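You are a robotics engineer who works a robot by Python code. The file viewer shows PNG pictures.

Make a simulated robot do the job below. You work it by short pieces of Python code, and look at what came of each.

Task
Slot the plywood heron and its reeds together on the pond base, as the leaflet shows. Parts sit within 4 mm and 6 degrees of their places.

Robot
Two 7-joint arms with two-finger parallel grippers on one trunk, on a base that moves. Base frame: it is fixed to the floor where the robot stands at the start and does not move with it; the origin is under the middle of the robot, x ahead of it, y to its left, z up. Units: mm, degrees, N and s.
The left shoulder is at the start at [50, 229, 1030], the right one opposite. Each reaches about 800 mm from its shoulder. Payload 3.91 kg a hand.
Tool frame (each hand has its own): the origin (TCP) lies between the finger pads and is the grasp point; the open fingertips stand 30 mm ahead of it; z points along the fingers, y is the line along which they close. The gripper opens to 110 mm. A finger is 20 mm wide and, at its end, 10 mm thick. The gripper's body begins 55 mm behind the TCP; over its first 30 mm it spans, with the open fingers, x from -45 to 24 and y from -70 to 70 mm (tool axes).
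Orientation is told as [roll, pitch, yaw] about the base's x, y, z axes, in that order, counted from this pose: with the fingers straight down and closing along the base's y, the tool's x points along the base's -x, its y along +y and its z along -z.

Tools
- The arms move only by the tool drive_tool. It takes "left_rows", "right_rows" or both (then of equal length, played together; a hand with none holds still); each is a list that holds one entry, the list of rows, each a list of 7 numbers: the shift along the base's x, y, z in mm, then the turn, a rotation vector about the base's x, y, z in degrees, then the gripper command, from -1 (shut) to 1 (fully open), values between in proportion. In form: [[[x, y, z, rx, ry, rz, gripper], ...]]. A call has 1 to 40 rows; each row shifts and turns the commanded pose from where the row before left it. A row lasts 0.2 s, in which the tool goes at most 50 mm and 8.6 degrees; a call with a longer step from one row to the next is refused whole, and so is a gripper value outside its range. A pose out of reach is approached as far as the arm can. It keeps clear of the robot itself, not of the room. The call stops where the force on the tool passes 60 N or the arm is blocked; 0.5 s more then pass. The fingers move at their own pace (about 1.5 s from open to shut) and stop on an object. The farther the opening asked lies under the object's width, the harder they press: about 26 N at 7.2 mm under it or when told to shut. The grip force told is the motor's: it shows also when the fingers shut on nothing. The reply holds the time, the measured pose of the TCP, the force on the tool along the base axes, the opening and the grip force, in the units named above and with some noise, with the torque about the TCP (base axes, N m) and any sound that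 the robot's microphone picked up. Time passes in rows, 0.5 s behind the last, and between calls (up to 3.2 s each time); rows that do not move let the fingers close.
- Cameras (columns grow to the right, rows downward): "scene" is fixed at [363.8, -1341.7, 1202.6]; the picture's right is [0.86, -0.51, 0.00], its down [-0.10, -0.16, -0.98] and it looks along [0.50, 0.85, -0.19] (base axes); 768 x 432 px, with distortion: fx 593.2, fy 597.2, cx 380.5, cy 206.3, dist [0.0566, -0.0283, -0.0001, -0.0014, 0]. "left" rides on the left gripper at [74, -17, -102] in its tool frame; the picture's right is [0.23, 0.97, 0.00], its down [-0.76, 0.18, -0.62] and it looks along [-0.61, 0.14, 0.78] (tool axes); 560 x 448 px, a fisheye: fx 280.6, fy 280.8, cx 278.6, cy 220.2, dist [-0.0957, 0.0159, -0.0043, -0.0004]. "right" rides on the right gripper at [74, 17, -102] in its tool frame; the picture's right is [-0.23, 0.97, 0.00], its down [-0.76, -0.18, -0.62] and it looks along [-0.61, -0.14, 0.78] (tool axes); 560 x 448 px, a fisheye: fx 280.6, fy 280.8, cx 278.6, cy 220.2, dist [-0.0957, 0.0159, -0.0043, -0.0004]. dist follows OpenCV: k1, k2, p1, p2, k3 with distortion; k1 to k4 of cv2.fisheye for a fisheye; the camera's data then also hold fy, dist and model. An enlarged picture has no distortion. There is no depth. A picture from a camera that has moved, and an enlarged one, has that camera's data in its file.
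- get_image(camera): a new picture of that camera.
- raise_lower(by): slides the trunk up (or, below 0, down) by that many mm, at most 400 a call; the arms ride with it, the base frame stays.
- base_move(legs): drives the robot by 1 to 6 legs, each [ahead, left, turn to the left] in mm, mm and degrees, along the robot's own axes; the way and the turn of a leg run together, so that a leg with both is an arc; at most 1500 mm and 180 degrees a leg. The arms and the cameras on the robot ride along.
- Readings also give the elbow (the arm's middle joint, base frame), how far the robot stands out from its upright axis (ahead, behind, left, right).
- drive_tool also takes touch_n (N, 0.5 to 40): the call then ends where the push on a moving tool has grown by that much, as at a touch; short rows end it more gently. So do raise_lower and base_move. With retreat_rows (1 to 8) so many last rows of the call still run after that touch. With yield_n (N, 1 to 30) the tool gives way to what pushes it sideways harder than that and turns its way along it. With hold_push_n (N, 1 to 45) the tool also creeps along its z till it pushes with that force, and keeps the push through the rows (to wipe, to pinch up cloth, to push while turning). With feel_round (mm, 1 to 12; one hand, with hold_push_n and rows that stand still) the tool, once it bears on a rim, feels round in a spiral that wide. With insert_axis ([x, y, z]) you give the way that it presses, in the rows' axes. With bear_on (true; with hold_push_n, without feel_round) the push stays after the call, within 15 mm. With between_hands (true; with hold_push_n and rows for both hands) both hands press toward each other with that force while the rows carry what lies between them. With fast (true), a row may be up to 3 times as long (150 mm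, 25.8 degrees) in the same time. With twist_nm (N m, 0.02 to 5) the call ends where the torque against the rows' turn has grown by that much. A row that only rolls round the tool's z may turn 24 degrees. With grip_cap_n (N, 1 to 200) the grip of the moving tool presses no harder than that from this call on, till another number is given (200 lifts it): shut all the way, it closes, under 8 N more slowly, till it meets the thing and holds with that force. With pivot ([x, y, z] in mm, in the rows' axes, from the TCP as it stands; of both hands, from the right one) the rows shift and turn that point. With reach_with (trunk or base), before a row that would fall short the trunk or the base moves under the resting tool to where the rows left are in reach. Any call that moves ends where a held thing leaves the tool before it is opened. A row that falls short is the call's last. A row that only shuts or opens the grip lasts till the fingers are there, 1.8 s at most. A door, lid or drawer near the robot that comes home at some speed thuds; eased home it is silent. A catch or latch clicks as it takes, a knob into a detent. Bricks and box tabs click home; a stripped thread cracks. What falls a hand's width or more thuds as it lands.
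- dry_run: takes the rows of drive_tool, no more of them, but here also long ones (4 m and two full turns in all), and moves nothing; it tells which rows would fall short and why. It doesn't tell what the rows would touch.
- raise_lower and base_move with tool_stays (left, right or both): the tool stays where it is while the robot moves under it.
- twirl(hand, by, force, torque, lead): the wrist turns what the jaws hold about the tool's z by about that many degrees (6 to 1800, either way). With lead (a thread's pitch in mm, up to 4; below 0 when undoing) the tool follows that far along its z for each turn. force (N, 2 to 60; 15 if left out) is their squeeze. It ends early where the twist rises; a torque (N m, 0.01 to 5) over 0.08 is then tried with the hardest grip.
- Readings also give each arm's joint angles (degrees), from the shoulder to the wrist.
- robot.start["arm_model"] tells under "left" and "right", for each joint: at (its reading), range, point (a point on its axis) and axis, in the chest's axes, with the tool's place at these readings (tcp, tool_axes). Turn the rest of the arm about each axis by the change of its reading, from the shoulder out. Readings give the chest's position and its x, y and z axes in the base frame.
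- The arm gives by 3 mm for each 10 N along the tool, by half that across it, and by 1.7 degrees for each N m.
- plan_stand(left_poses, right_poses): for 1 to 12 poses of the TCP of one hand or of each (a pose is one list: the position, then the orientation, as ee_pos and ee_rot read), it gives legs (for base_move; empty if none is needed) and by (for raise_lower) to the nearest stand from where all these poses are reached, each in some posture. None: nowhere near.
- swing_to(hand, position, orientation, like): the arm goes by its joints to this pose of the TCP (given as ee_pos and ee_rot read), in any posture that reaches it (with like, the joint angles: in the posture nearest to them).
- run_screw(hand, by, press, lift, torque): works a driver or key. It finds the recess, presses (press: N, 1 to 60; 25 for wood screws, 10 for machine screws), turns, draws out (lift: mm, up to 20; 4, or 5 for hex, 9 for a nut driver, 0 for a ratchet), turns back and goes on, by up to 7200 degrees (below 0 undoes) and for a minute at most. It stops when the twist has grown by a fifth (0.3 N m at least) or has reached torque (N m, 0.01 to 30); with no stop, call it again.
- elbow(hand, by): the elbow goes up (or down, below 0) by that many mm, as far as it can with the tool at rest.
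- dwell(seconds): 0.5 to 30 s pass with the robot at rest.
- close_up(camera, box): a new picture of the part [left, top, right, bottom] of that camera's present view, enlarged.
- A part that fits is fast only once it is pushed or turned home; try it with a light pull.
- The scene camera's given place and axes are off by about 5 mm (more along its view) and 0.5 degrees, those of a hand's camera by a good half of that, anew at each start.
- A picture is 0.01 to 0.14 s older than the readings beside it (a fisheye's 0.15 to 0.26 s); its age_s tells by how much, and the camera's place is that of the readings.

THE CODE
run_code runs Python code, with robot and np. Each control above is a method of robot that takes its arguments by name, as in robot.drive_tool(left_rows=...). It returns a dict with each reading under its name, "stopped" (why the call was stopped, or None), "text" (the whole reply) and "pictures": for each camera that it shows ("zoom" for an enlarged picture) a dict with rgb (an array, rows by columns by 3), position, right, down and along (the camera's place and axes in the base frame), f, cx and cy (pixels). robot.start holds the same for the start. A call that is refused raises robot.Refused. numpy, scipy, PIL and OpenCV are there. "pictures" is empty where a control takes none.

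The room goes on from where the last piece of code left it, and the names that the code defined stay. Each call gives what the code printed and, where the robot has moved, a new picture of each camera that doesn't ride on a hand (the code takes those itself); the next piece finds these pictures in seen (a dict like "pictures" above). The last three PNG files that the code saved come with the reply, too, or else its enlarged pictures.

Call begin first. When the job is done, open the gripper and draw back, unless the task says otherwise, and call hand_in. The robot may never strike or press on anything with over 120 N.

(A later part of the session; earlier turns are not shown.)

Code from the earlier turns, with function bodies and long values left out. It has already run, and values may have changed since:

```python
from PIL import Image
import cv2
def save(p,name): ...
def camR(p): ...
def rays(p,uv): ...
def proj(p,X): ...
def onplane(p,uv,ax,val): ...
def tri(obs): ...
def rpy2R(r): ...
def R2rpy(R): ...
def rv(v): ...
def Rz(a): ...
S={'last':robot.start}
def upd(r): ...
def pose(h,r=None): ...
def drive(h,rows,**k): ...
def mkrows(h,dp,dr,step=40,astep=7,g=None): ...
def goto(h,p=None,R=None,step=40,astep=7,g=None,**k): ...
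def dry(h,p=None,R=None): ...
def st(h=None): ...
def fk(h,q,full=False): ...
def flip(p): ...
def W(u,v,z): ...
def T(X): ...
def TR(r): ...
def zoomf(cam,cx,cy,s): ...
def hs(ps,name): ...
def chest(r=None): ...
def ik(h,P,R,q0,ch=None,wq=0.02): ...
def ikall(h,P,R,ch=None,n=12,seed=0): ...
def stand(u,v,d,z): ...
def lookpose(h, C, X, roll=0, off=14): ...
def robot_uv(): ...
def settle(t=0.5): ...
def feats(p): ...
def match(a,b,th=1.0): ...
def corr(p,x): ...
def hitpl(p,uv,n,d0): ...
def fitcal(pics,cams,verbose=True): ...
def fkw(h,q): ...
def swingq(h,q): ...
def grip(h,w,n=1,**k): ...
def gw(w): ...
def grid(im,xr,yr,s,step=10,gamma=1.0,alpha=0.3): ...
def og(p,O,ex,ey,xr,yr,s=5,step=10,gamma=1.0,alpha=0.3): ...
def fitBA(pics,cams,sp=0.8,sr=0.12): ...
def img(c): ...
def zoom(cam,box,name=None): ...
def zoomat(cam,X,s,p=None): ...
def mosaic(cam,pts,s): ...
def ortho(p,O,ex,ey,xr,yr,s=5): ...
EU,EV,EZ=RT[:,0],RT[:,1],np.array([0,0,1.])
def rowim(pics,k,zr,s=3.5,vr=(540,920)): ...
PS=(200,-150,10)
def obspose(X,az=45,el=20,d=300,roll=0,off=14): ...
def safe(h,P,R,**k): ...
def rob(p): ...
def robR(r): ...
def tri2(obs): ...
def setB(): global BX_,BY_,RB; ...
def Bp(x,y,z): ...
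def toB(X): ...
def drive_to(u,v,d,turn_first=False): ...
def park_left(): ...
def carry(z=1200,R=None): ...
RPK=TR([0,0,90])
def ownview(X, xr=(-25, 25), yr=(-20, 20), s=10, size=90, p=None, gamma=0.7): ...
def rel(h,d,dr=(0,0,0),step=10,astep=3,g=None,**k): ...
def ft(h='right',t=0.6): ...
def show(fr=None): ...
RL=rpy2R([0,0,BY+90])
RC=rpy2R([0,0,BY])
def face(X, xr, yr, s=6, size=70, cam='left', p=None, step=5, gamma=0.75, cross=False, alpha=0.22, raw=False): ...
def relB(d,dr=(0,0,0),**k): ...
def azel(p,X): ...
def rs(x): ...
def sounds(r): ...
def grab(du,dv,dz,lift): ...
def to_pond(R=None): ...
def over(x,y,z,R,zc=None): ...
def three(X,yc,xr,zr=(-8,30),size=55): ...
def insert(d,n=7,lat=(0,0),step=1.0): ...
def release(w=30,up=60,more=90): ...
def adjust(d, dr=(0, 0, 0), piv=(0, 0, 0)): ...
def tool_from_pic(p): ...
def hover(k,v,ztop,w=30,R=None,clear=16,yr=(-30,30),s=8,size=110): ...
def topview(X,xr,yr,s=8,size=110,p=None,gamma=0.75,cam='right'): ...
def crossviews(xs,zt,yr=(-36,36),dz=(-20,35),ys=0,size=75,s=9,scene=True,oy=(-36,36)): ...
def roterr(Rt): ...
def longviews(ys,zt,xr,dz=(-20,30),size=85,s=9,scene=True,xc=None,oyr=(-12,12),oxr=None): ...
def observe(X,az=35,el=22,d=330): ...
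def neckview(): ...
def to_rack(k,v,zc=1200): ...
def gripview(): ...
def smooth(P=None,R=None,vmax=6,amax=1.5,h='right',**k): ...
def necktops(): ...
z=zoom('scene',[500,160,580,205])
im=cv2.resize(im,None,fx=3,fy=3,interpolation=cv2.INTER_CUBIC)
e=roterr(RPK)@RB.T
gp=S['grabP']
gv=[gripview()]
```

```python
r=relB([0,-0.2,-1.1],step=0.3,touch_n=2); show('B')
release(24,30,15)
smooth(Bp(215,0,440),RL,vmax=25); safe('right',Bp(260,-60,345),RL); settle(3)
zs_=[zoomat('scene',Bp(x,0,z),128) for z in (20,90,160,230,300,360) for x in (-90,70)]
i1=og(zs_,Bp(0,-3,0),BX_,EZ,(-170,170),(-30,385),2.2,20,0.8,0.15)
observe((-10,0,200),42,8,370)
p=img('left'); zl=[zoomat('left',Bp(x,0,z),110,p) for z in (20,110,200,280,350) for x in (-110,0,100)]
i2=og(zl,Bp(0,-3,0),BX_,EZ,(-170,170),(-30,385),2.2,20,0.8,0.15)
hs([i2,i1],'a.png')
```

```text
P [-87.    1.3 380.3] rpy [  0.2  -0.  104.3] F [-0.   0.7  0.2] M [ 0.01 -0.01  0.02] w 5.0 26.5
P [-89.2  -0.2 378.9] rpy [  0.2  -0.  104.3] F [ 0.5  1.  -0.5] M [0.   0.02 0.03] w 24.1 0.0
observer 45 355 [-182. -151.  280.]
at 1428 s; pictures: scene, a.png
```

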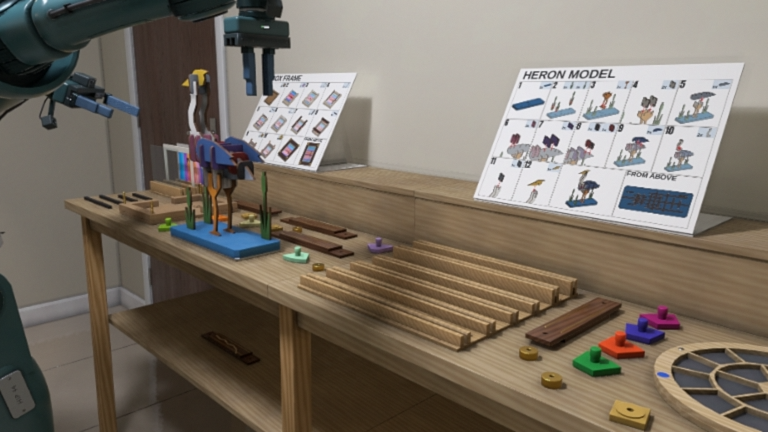

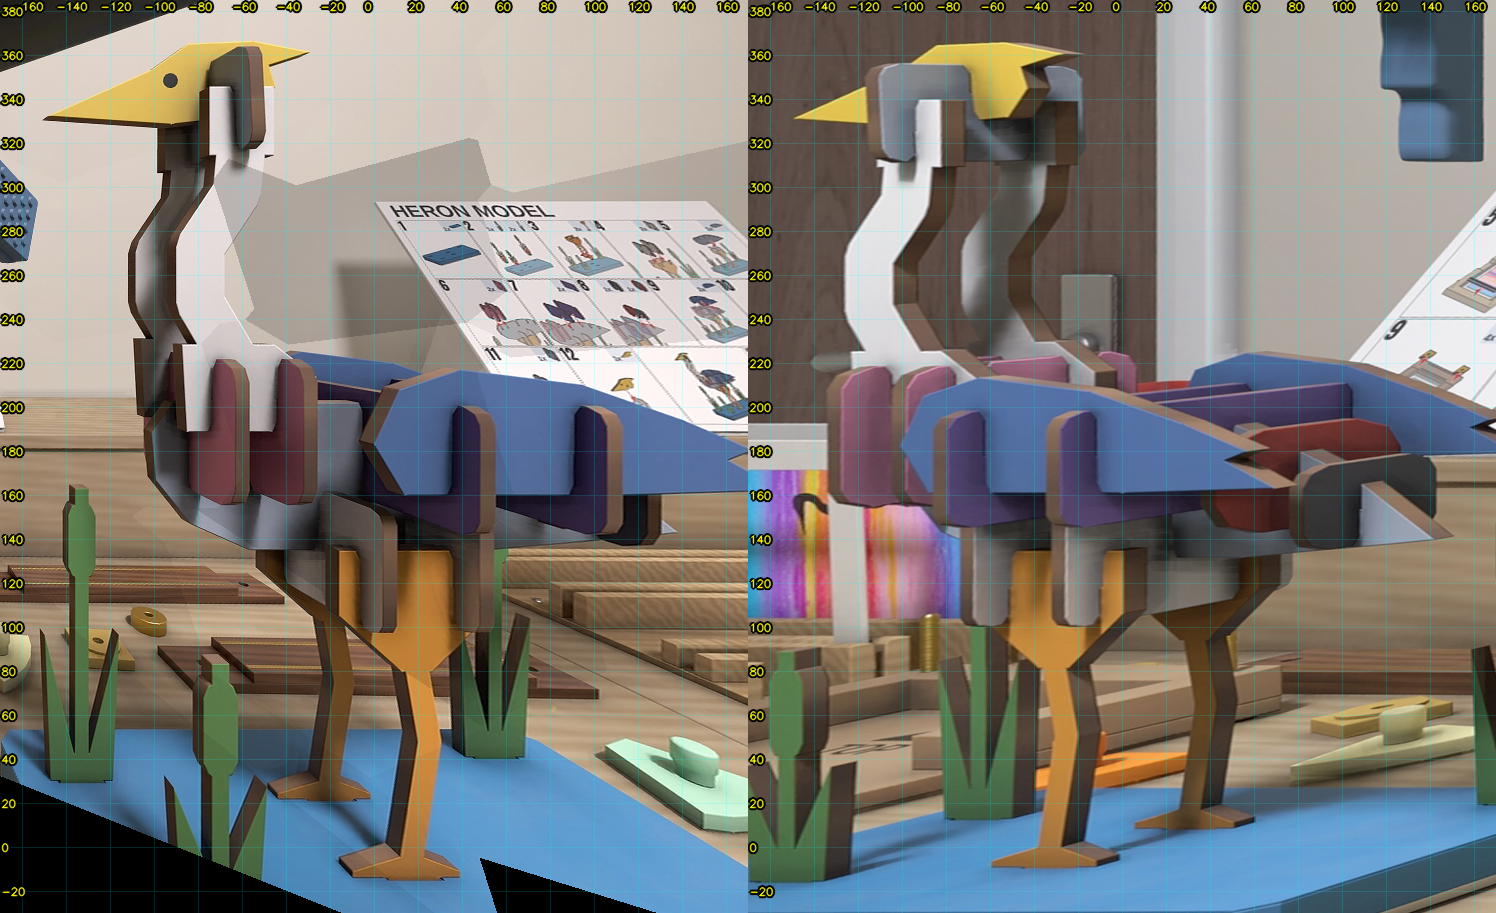

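```python
observe((-85,0,345),42,3,320)
zl=zoomat('left',Bp(-90,0,340),110); zs_=zoomat('scene',Bp(-85,0,335),128); print(azel(zl,(-85,-3,345)),azel(zs_,(-85,-3,345)))
Image.fromarray(np.vstack([og(z,Bp(0,-3,0),BX_,EZ,(-160,-10),(300,375),9,5,0.8,0.2) for z in (zl,zs_)])).save('a.png')
```

```text
observer 42 320 [-229. -139.  403.]
[-0.95 -1.    0.07] [ 1.9  -1.   -0.02]
at 1430 s; pictures: scene, a.png
```

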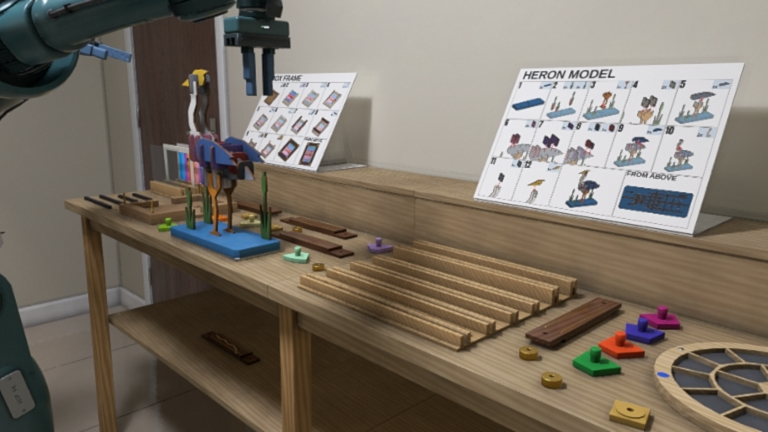

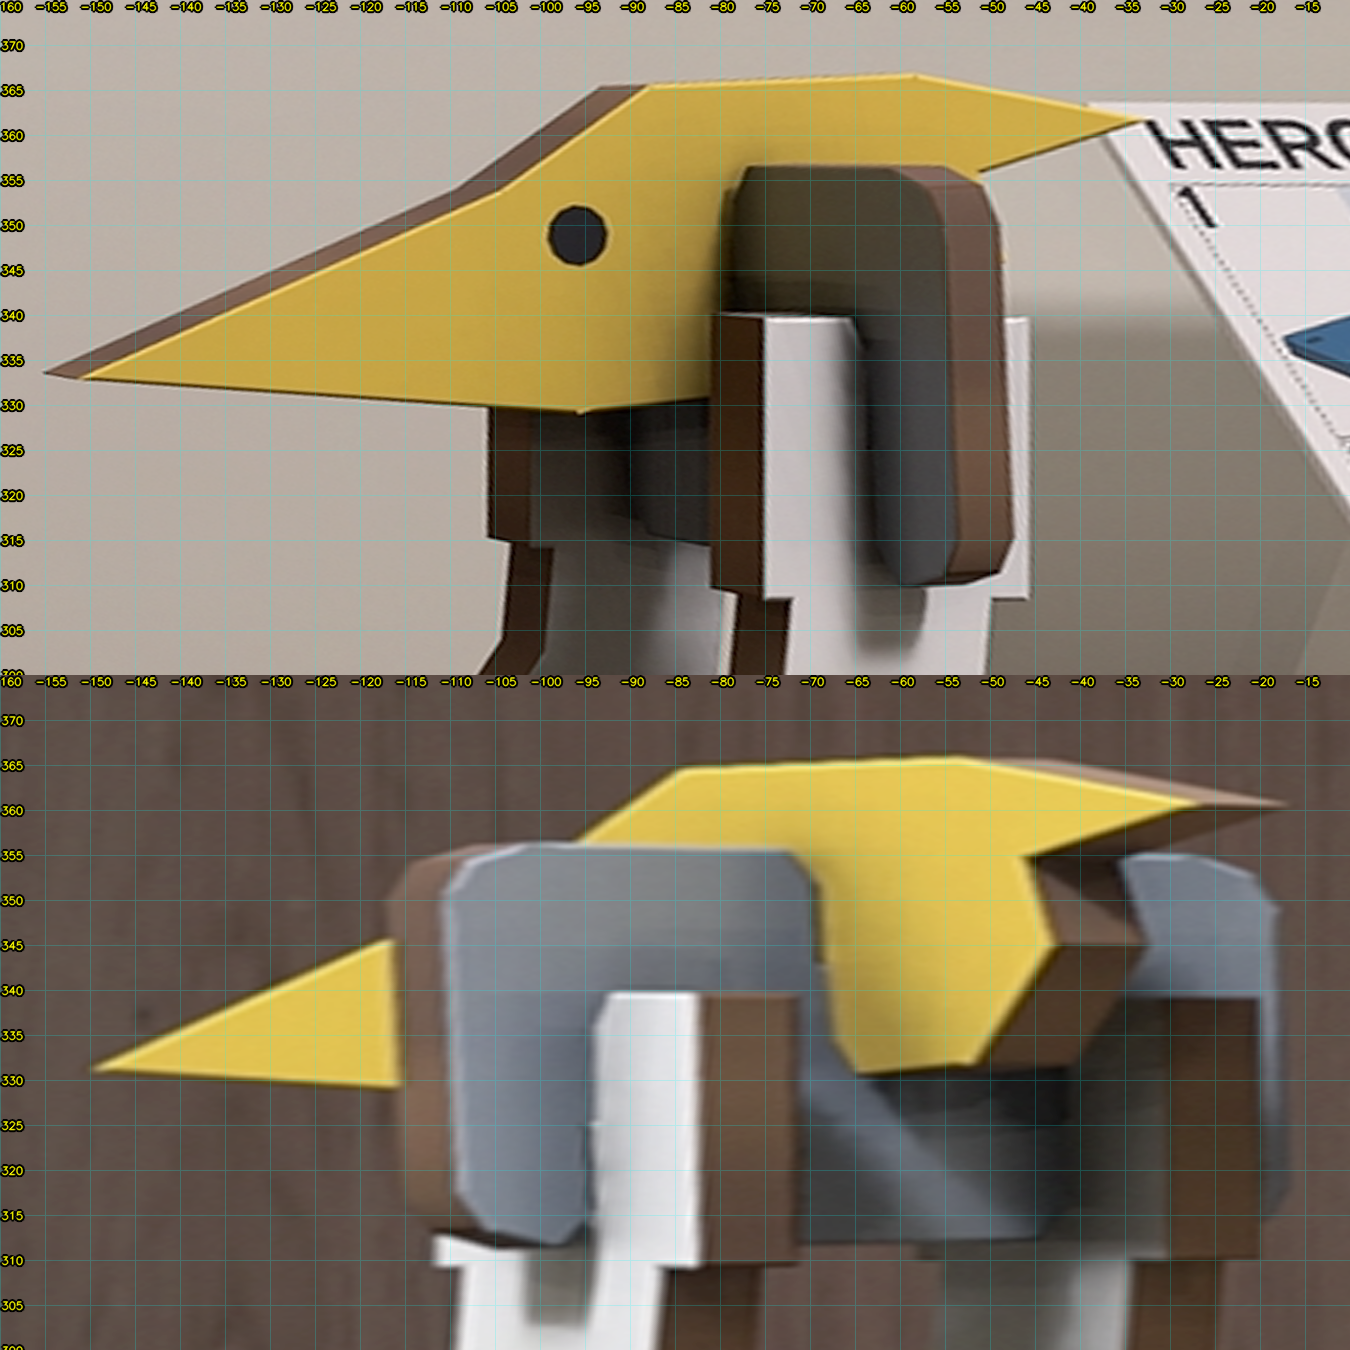

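```python
def headtilt(cam='left',show_=None):
    z=zoomat(cam,Bp(-90,0,340),110 if cam=='left' else 128)
    s=9; im=ortho(z,Bp(0,-3,0),BX_,EZ,(-170,-10),(300,380),s).astype(int)
    m=((im[...,0]-im[...,2])>70)&(im[...,1]>110)&((im[...,1]-im[...,2])>55)
    cols=np.where(m.sum(0)>1)[0]; x=-170+cols/s
    top=np.array([380-np.argmax(m[:,c])/s for c in cols]); bot=np.array([380-(m.shape[0]-1-np.argmax(m[::-1,c]))/s for c in cols])
    x0=x.min(); out=[]
    for a,b,y in [(5,28,top),(5,28,bot),(68,88,top)]:
        k=(x>x0+a)&(x<x0+b); out.append(round(float(np.degrees(np.arctan(np.polyfit(x[k],y[k],1)[0]))),2))
    print(cam,'beak x',round(x0,1),'z',round(top[0],1),'crest',round(x.max(),1),round(top[-1],1),'slopes',out,'nod',round(out[2]+3.85,1))
    return og(z,Bp(0,-3,0),BX_,EZ,(-160,-10),(300,375),7,5,0.8,0.2)
headtilt(); headtilt('scene'); settle(20); headtilt(); im=headtilt('scene'); hs([im],'a.png')
pg=np.array([(-76,10),(-27,25),(-8.8,35),(21,33),(46.5,25),(27,22),(29,12),(19,0),(-22,0)],'float32'); M=cv2.moments(pg); print(M['m00'],M['m10']/M['m00'])
```

```text
left beak x -150.9 z 333.2 crest -33.3 361.9 slopes [24.15, -3.89, 2.38] nod 6.2
scene beak x -149.0 z 331.6 crest -27.6 360.9 slopes [23.65, -3.7, 2.32] nod 6.2
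left beak x -150.9 z 333.3 crest -33.4 362.0 slopes [24.17, -3.88, 2.42] nod 6.3
scene beak x -148.9 z 331.7 crest -27.6 360.9 slopes [23.65, -3.7, 2.3] nod 6.2
2401.9500007629395 -9.145615718097062
at 1450 s; pictures: scene, a.png
```

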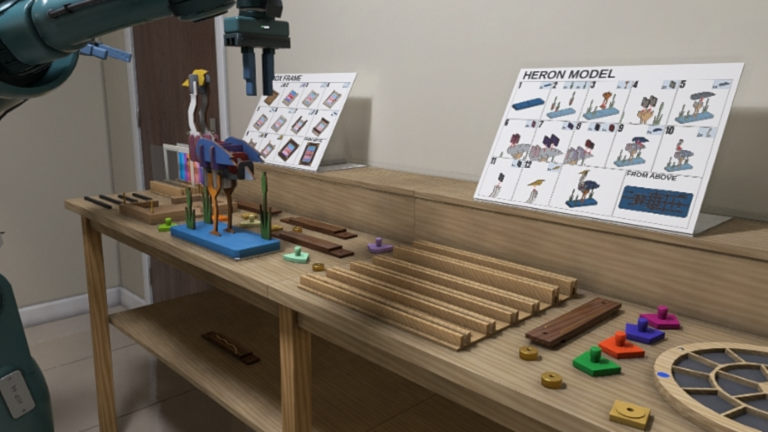

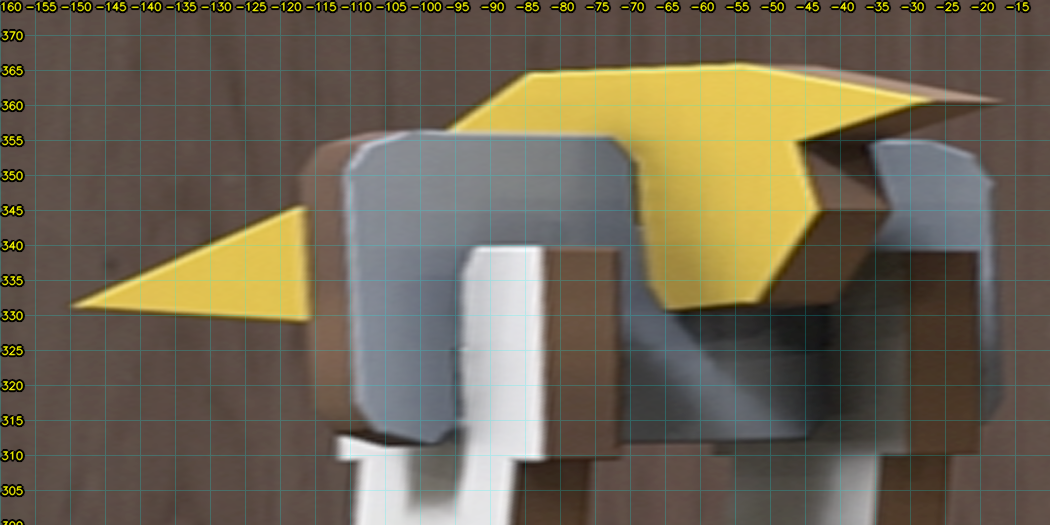

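```python
grip('right',40)
safe('right',Bp(215,0,430),RL); smooth(Bp(-40,0.5,415),RL,vmax=20); settle(0.5)
e=roterr(RL); relB([0,0,0],e); show('B')
i1,z=topview((-68,0,355.5),(-100,-20),(-35,35),9,130); P,R=tool_from_pic(z); print(toB(z['position']),toB(P)); hs([i1],'a.png')
```

```text
P [-39.6   2.7 415.9] rpy [ -0.3  -0.1 104.3] F [0.5 0.6 0.1] M [0.03 0.   0.02] w 40.3 0.1
[ 35.37 -19.85 518.13] [-40.22   0.19 417.31]
at 1458 s; pictures: scene, a.png
```

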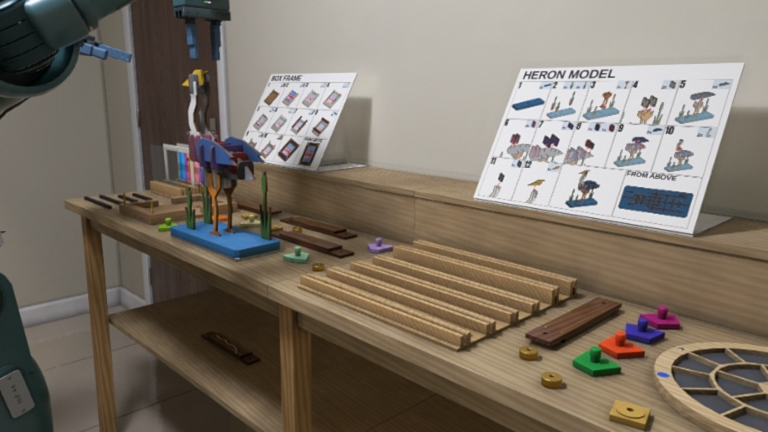

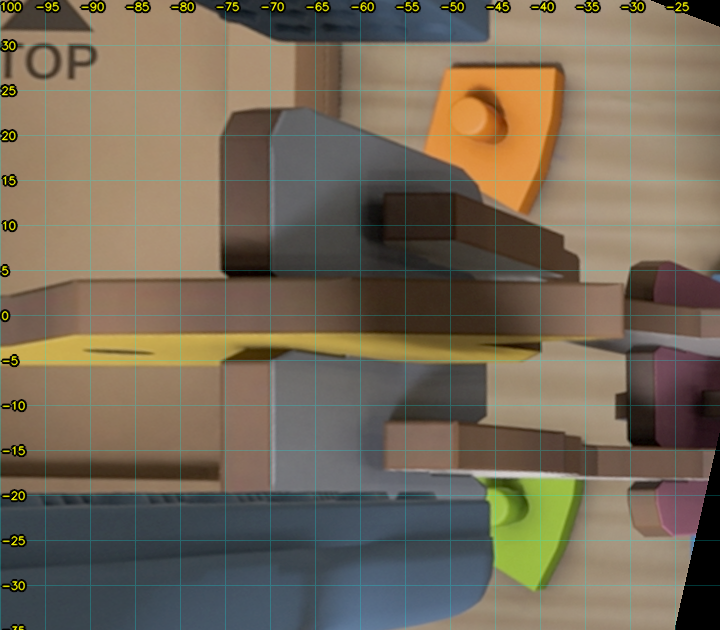

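```python
r=relB([-2,-0.3,-70],step=2.5,touch_n=1.8); show('B')
def pushview():
    i1,z=topview((-62,0,339.5),(-100,-30),(-32,32),8,150); print(toB(tool_from_pic(z)[0]))
    i2=og(zoomat('left',Bp(-70,0,335),100),Bp(0,-24,0),BX_,EZ,(-120,-20),(300,364),8,5,0.8,0.2)
    hs([i1,i2],'a.png')
pushview()
```

```text
P [-42.6   1.8 348.3] rpy [ -0.3  -0.1 104.3] F [ 0.1 -0.7  0.3] M [-0.    0.02 -0.04] w 40.3 0.1
[-41.61   1.67 348.3 ]
at 1464 s; pictures: scene, a.png
```

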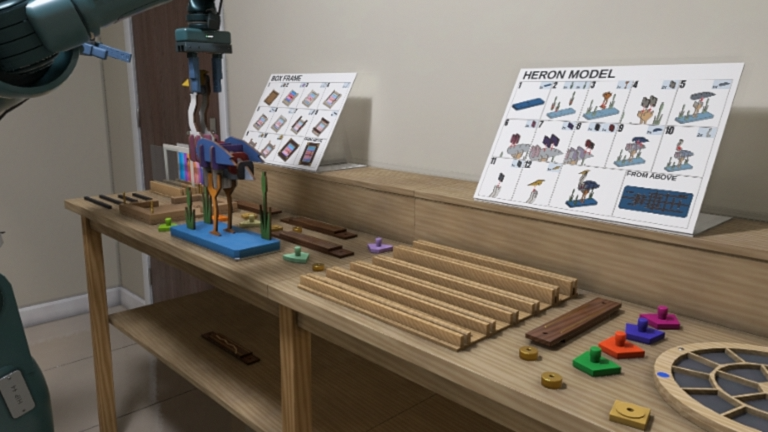

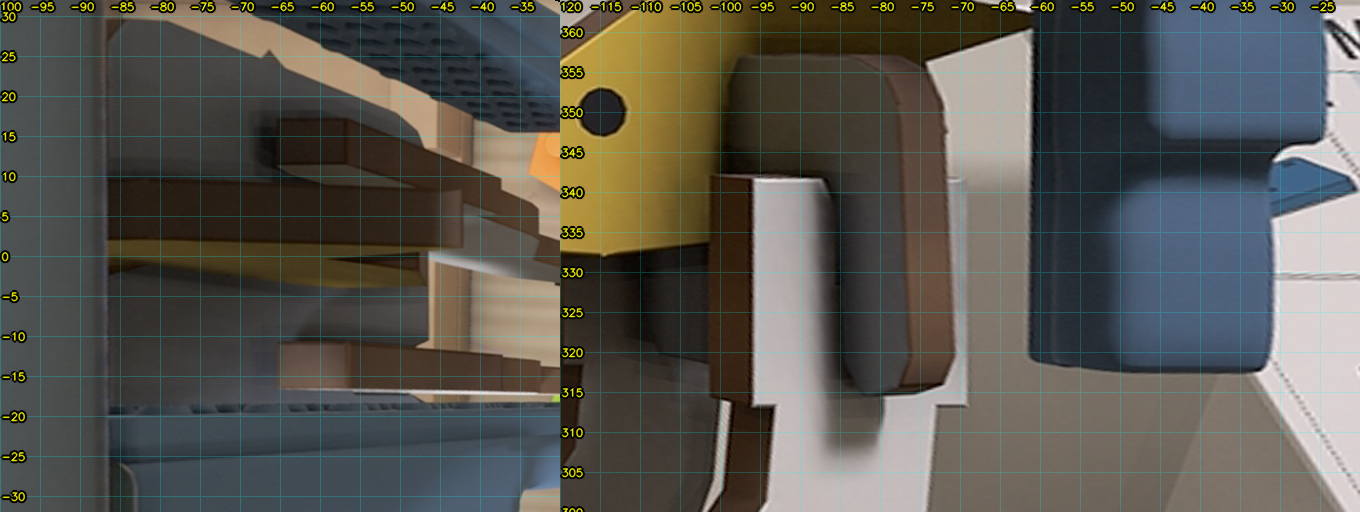

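```python
relB([0,-1.0,0])
r=relB([-12,0,0],step=1,touch_n=1.8)
if not r['stopped']: r=relB([-6,0,0],step=0.3,touch_n=1.8)
show('B'); pushview()
```

```text
P [-61.1   2.6 346.5] rpy [ -0.2  -0.1 104.2] F [-0.4  0.   0.7] M [ 0.02 -0.   -0.01] w 40.3 0.1
[-61.52   0.41 347.54]
at 1473 s; pictures: scene, a.png
```

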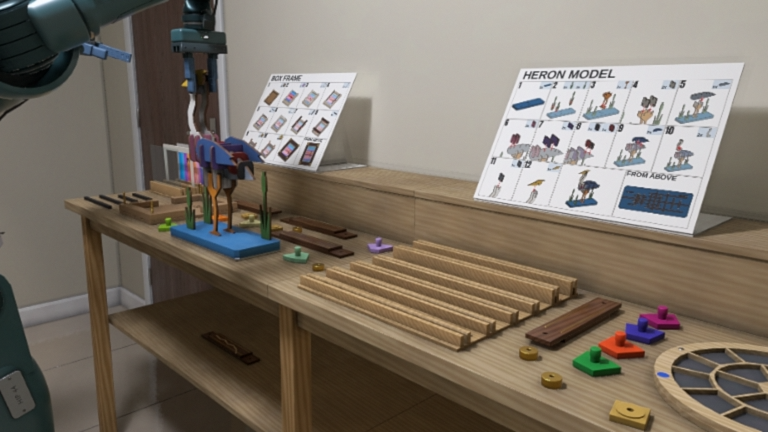

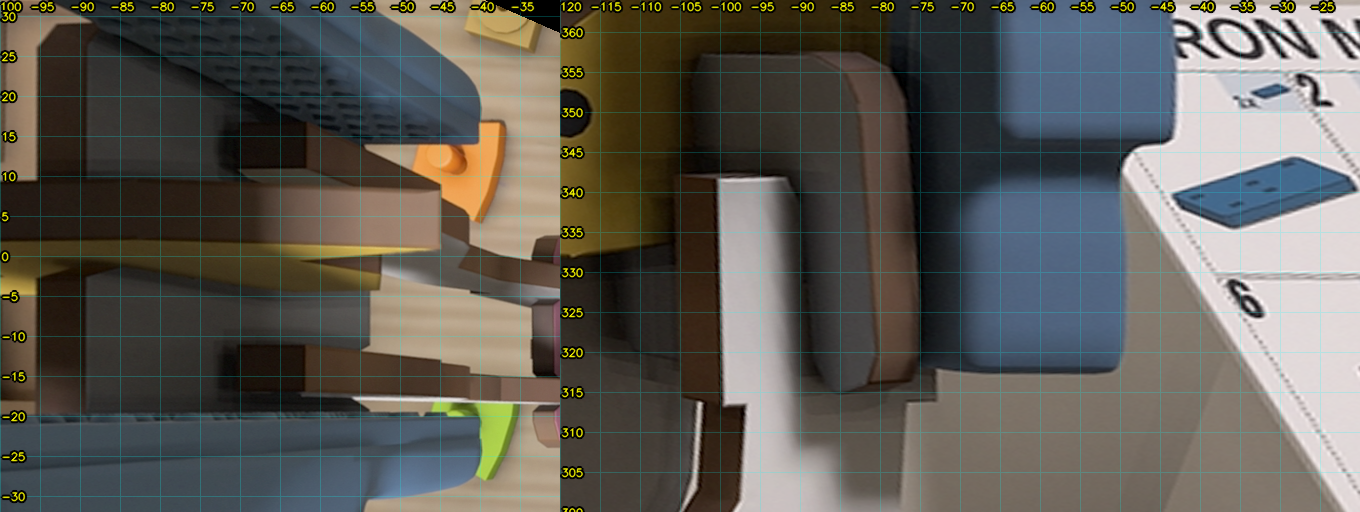

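```python
r=relB([-2,0,0],step=0.25,touch_n=1.8); show('B')
def pv2():
    i2=og(zoomat('left',Bp(-75,0,335),80),Bp(0,-24,0),BX_,EZ,(-120,-55),(300,364),9,5,0.8,0.2)
    i3=og(zoomat('scene',Bp(-60,0,205),128),Bp(0,-17,0),BX_,EZ,(-110,-20),(176,240),9,5,0.8,0.2)
    hs([i2,i3],'a.png')
pv2()
```

```text
P [-62.6   1.3 346.5] rpy [ -0.2  -0.1 104.2] F [-0.  -0.1  0.4] M [-0.03 -0.03 -0.01] w 40.3 0.1
at 1475 s; pictures: scene, a.png
```

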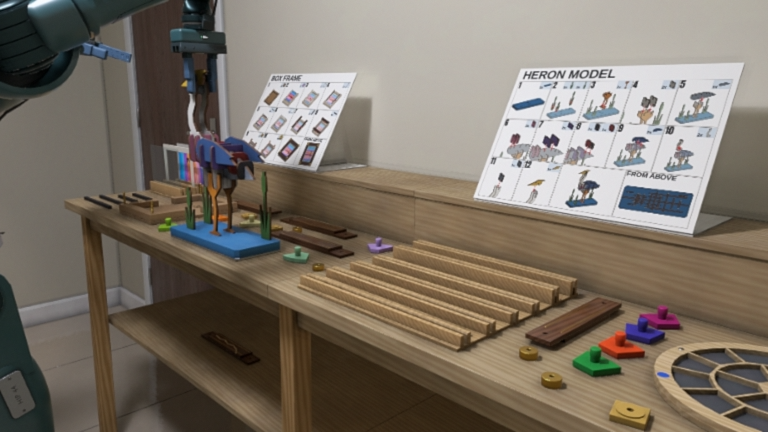

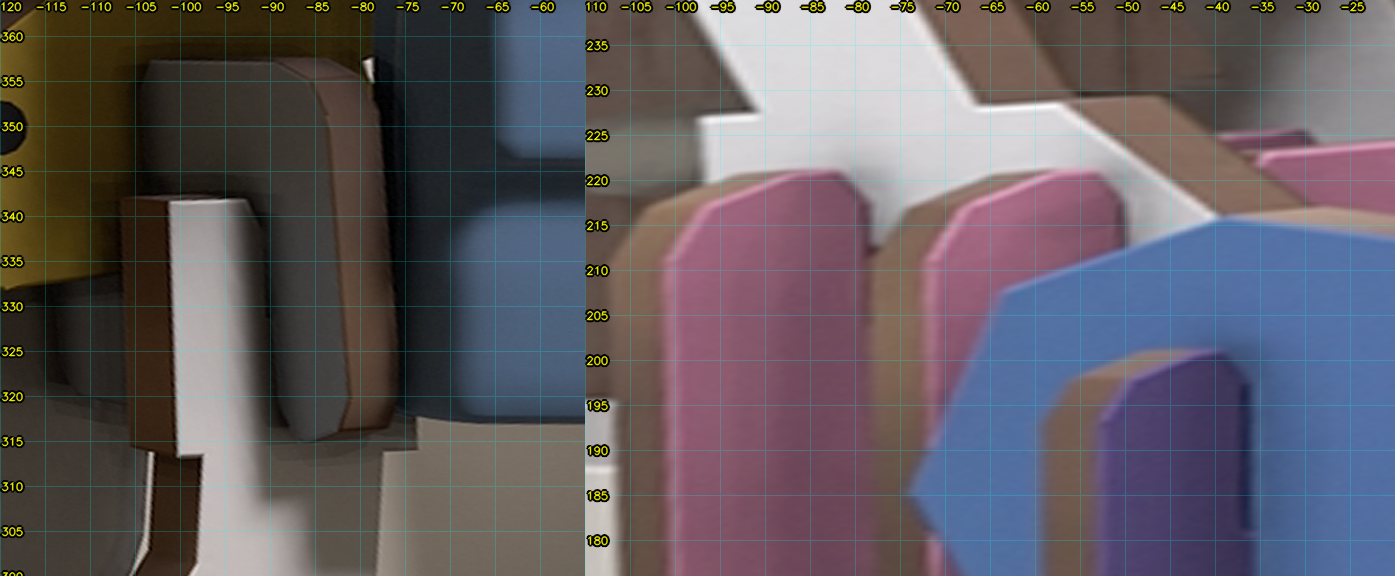

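```python
r=relB([-3,0,0],step=0.25,touch_n=1.8); show('B'); pv2()
```

```text
P [-67.    0.7 347. ] rpy [ -0.3  -0.1 104.3] F [-0.3 -0.8  0.6] M [ 0.02 -0.03  0.  ] w 40.3 0.1
at 1479 s; pictures: scene, a.png
```

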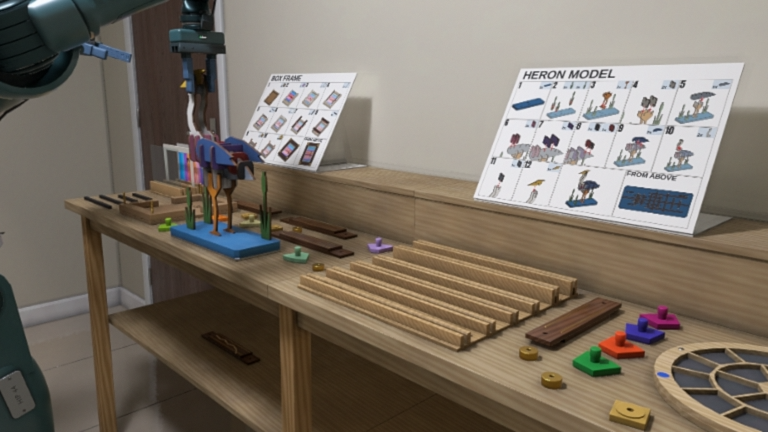

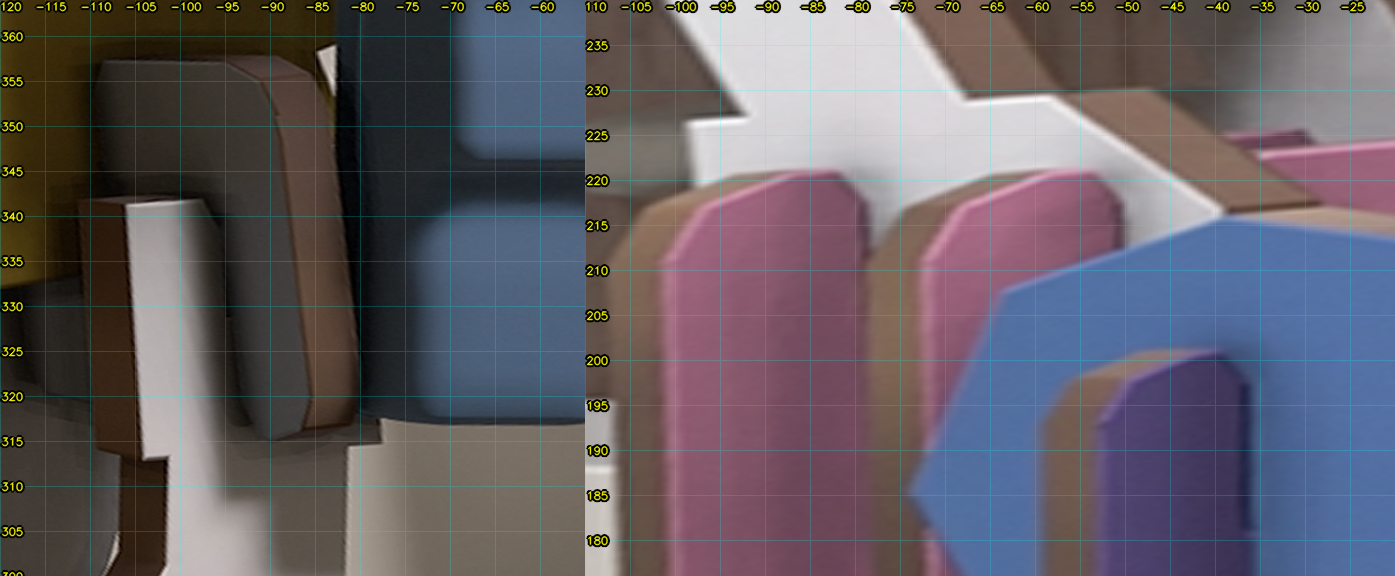

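```python
r=relB([13,0,0],step=0.4); r=relB([10,0,0],step=1.5); r=relB([0,0,75],step=5,touch_n=2); show('B')
settle(1); i1=headtilt(); i2=headtilt('scene')
i3=og(zoomat('scene',Bp(-60,0,205),128),Bp(0,-17,0),BX_,EZ,(-110,-20),(170,245),7,5,0.8,0.2)
hs([i1,i3],'a.png')
```

```text
P [-42.   -0.5 423.2] rpy [ -0.3  -0.1 104.3] F [-0.4 -0.2  0.1] M [-0.02  0.    0.  ] w 40.3 0.0
left beak x -151.1 z 333.3 crest -33.4 362.0 slopes [24.13, -3.89, 2.23] nod 6.1
scene beak x -148.9 z 331.6 crest -28.1 360.9 slopes [23.76, -3.71, 2.25] nod 6.1
at 1492 s; pictures: scene, a.png
```

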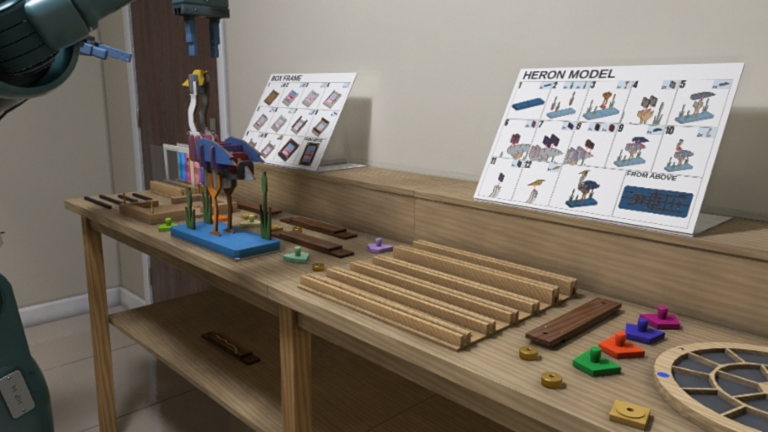

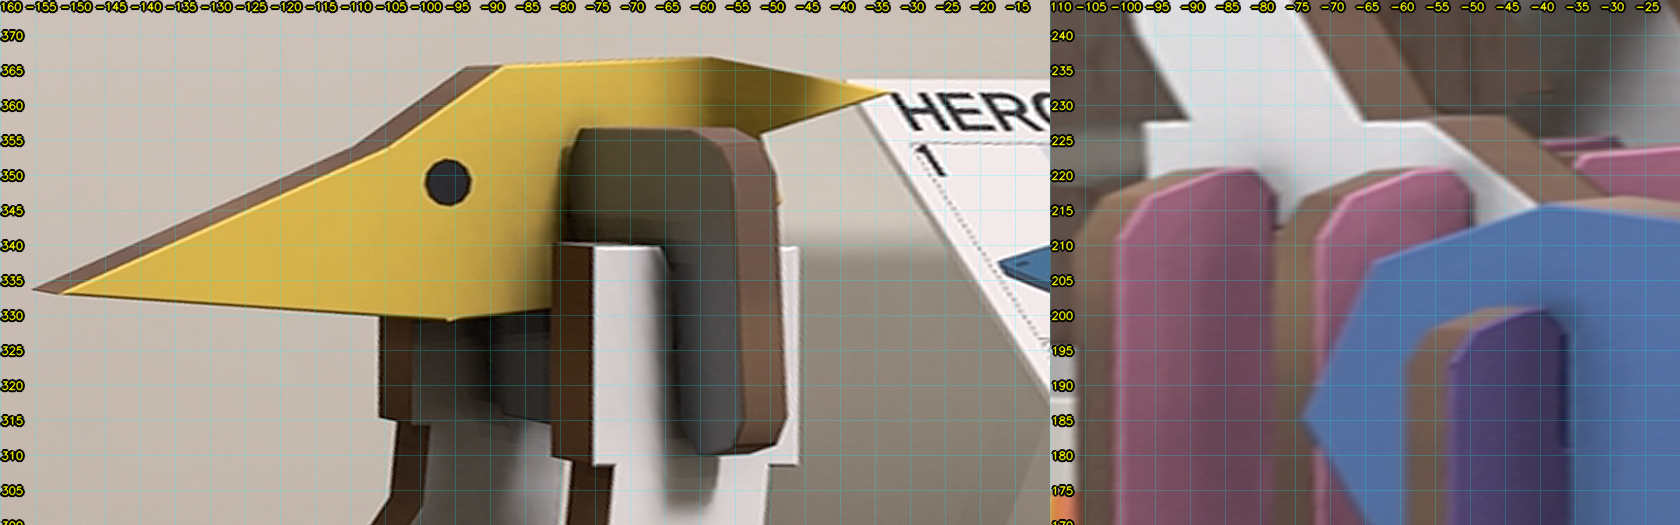

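```python
grip('right',22)
smooth(Bp(-50,10,435),RC,vmax=10,amax=6); smooth(Bp(-72,16.5,404),RC,vmax=5); settle(0.5)
e=roterr(RC); relB([0,0,0],e); show('B')
def cv3():
    i1,z=topview((-72,5,355.5),(-100,-45),(-30,32),9,130); P,R=tool_from_pic(z); print(toB(z['position']),toB(P))
    i3=og(zoomat('scene',Bp(-70,5,350),128),Bp(-69,0,0),-BY_,EZ,(-45,35),(320,382),9,5,0.8,0.2)
    hs([i1,i3],'a.png')
cv3()
```

```text
P [-71.8  16.9 407.4] rpy [ 0.2 -0.1 14.2] F [0.3 0.7 0. ] M [-0.02 -0.    0.01] w 22.3 0.1
[-90.29 -59.58 507.66] [-71.04  16.13 406.77]
at 1502 s; pictures: scene, a.png
```

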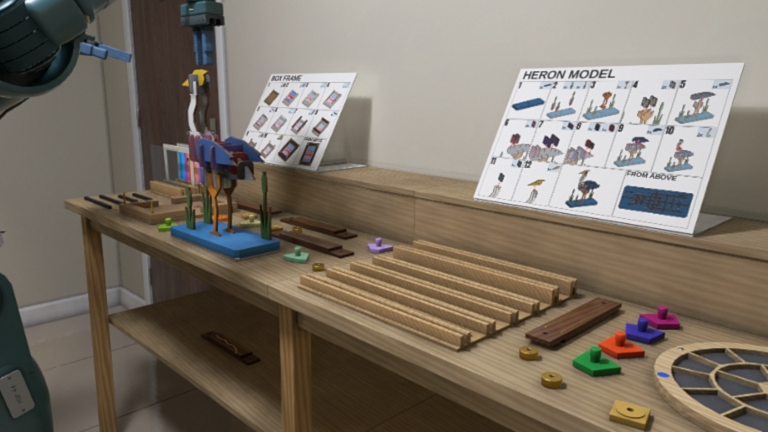

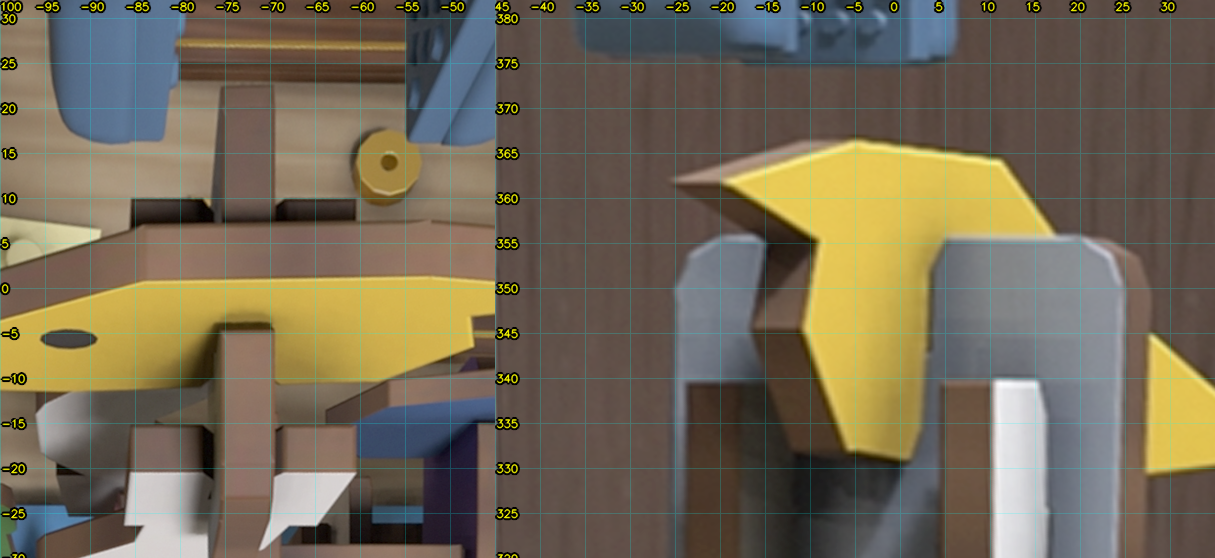

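```python
relB([-0.9,0.5,0]); r=relB([0,0,-32],step=1.5,touch_n=1.8); show('B')
grip('right',12)
r=drive('right',[[0,0,0,0,0,0,gw(w)] for w in np.linspace(12,0,13)],grip_cap_n=10); show('B')
def cv4():
    i1,z=topview((-72,-14,339.5),(-95,-50),(-30,5),12,90); P,R=tool_from_pic(z); print(toB(z['position']),toB(P))
    i2=og(zoomat('left',Bp(-70,-14,330),70),Bp(0,-24,0),BX_,EZ,(-110,-55),(305,360),9,5,0.8,0.2)
    i3=og(zoomat('scene',Bp(-70,5,335),128),Bp(-69,0,0),-BY_,EZ,(-35,35),(305,360),9,5,0.8,0.2)
    a=np.zeros((i2.shape[0],i1.shape[1],3),'uint8'); a[:i1.shape[0]]=i1
    hs([a,i2,i3],'a.png')
cv4()
```

```text
P [-72.9  17.9 373.6] rpy [-0.1  0.3 14.2] F [ 1.   0.9 -0.2] M [-0.01 -0.02  0.03] w 22.3 0.0
P [-72.9  17.9 373.6] rpy [-0.1  0.3 14.2] F [-0.4  0.3 -0.6] M [ 0.   -0.03 -0.01] w 5.1 10.1
[-91.51 -57.53 475.36] [-72.11  17.58 374.05]
at 1512 s; pictures: scene, a.png
```

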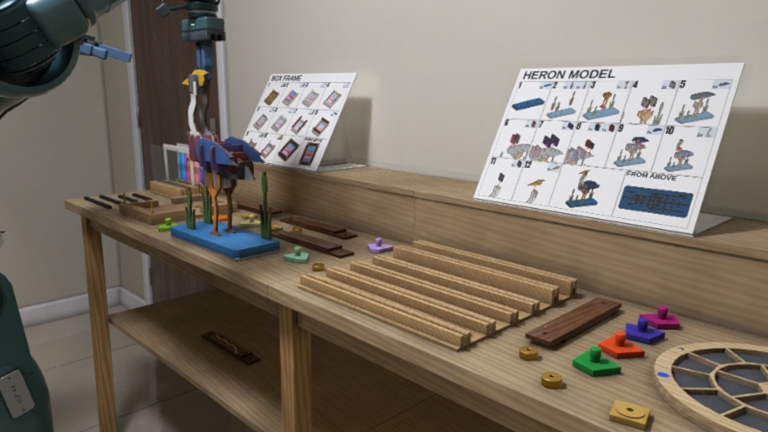

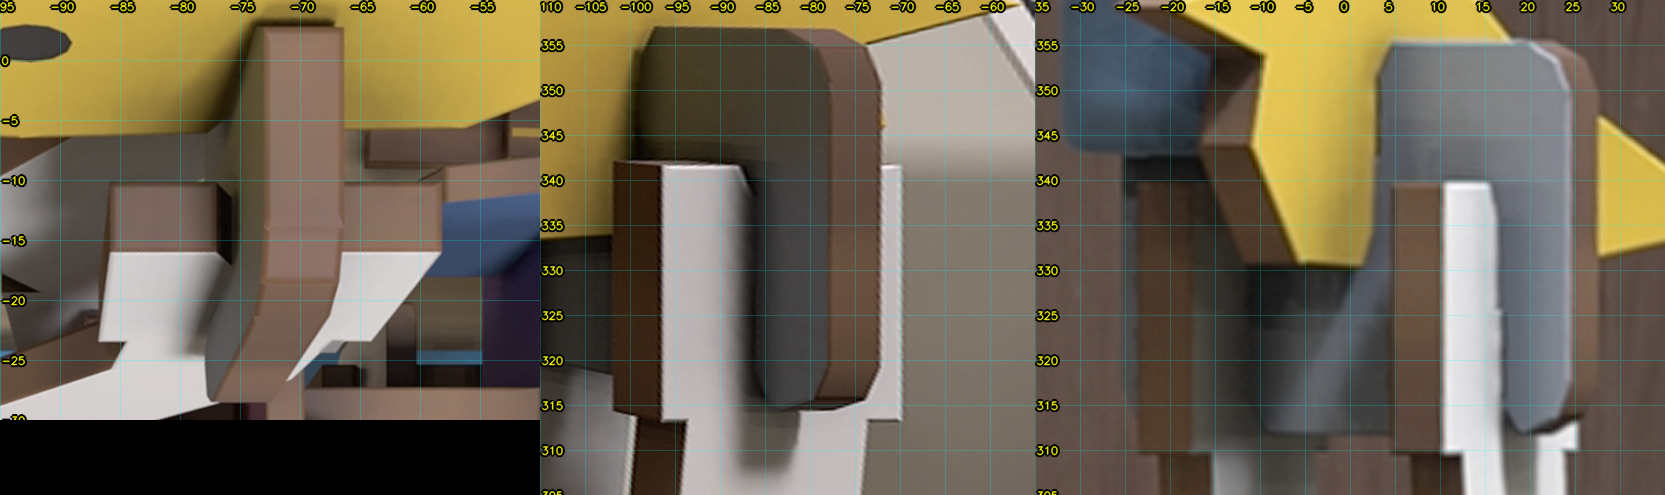

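```python
relB([0,0,1.6],step=0.4); relB([-1.6,0,0],step=0.3); r=relB([0,0,-1.6],step=0.3,touch_n=1.8); show('B'); cv4()
```

```text
P [-75.   17.2 373.4] rpy [-0.1  0.3 14.2] F [-0.7  0.3  0. ] M [ 0.01  0.01 -0.02] w 5.1 9.3
[-94.48 -58.62 474.65] [-74.8   16.48 373.4 ]
at 1516 s; pictures: scene, a.png
```

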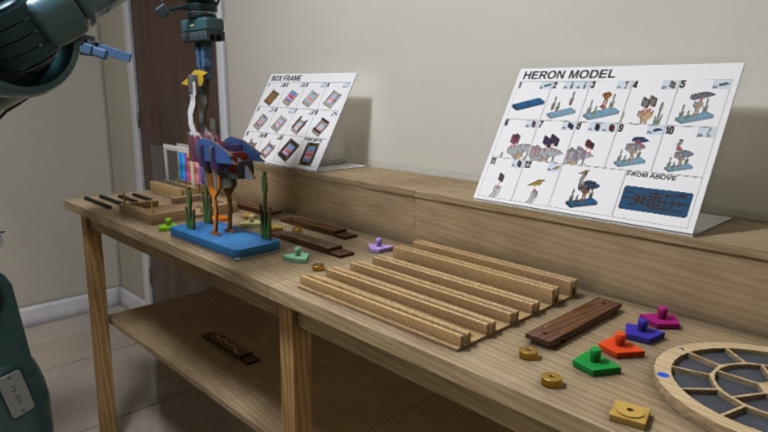

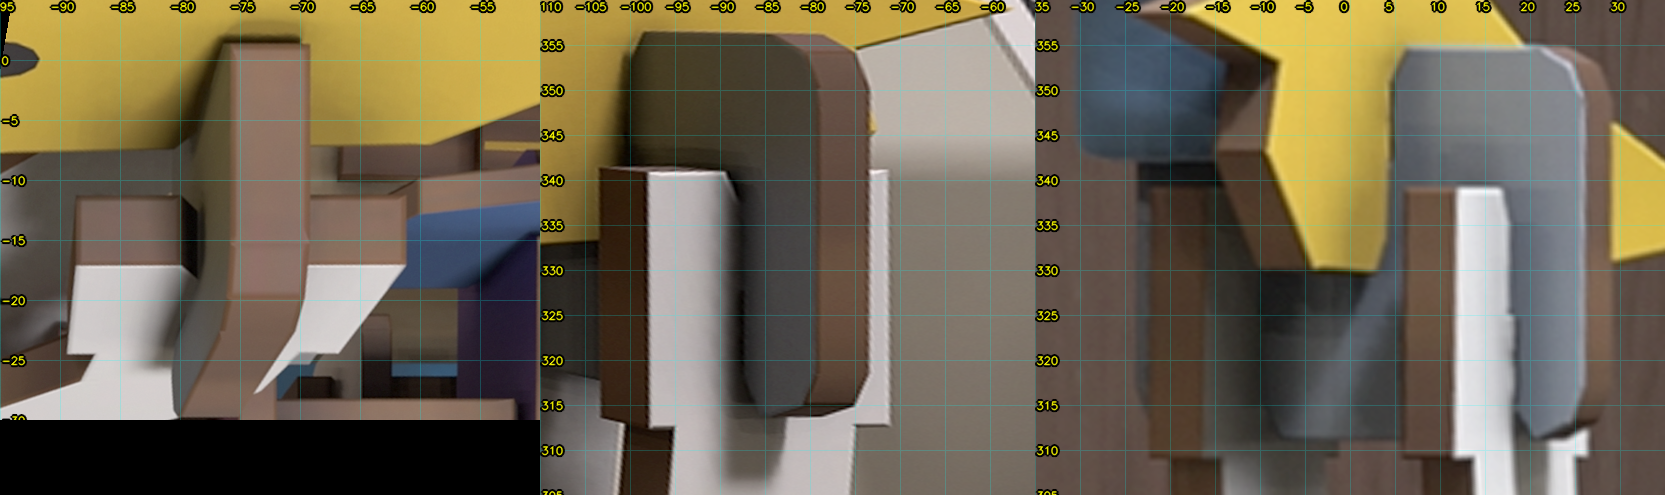

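```python
relB([0,0.3,0.5],step=0.25)
r=drive('right',[[0,0,0,0,0,0,gw(w)] for w in np.linspace(1,20,30)]); show('B')
r=relB([0,0,45],step=3,touch_n=2); settle(1)
headtilt(); headtilt('scene'); settle(25); i1=headtilt(); i2=headtilt('scene')
Image.fromarray(np.vstack([i1,i2])).save('a.png')
```

```text
P [-75.   17.7 372.5] rpy [-0.2  0.3 14.2] F [ 0.1 -0.3  0.4] M [-0.01 -0.01  0.01] w 23.7 0.1
left beak x -151.0 z 333.3 crest -33.8 362.0 slopes [24.14, -3.88, 2.42] nod 6.3
scene beak x -149.2 z 331.6 crest -28.1 360.9 slopes [23.85, -3.67, 2.49] nod 6.3
left beak x -151.2 z 333.2 crest -33.6 362.0 slopes [24.2, -3.86, 2.42] nod 6.3
scene beak x -149.2 z 331.6 crest -28.1 360.9 slopes [23.86, -3.68, 2.43] nod 6.3
at 1554 s; pictures: scene, a.png
```

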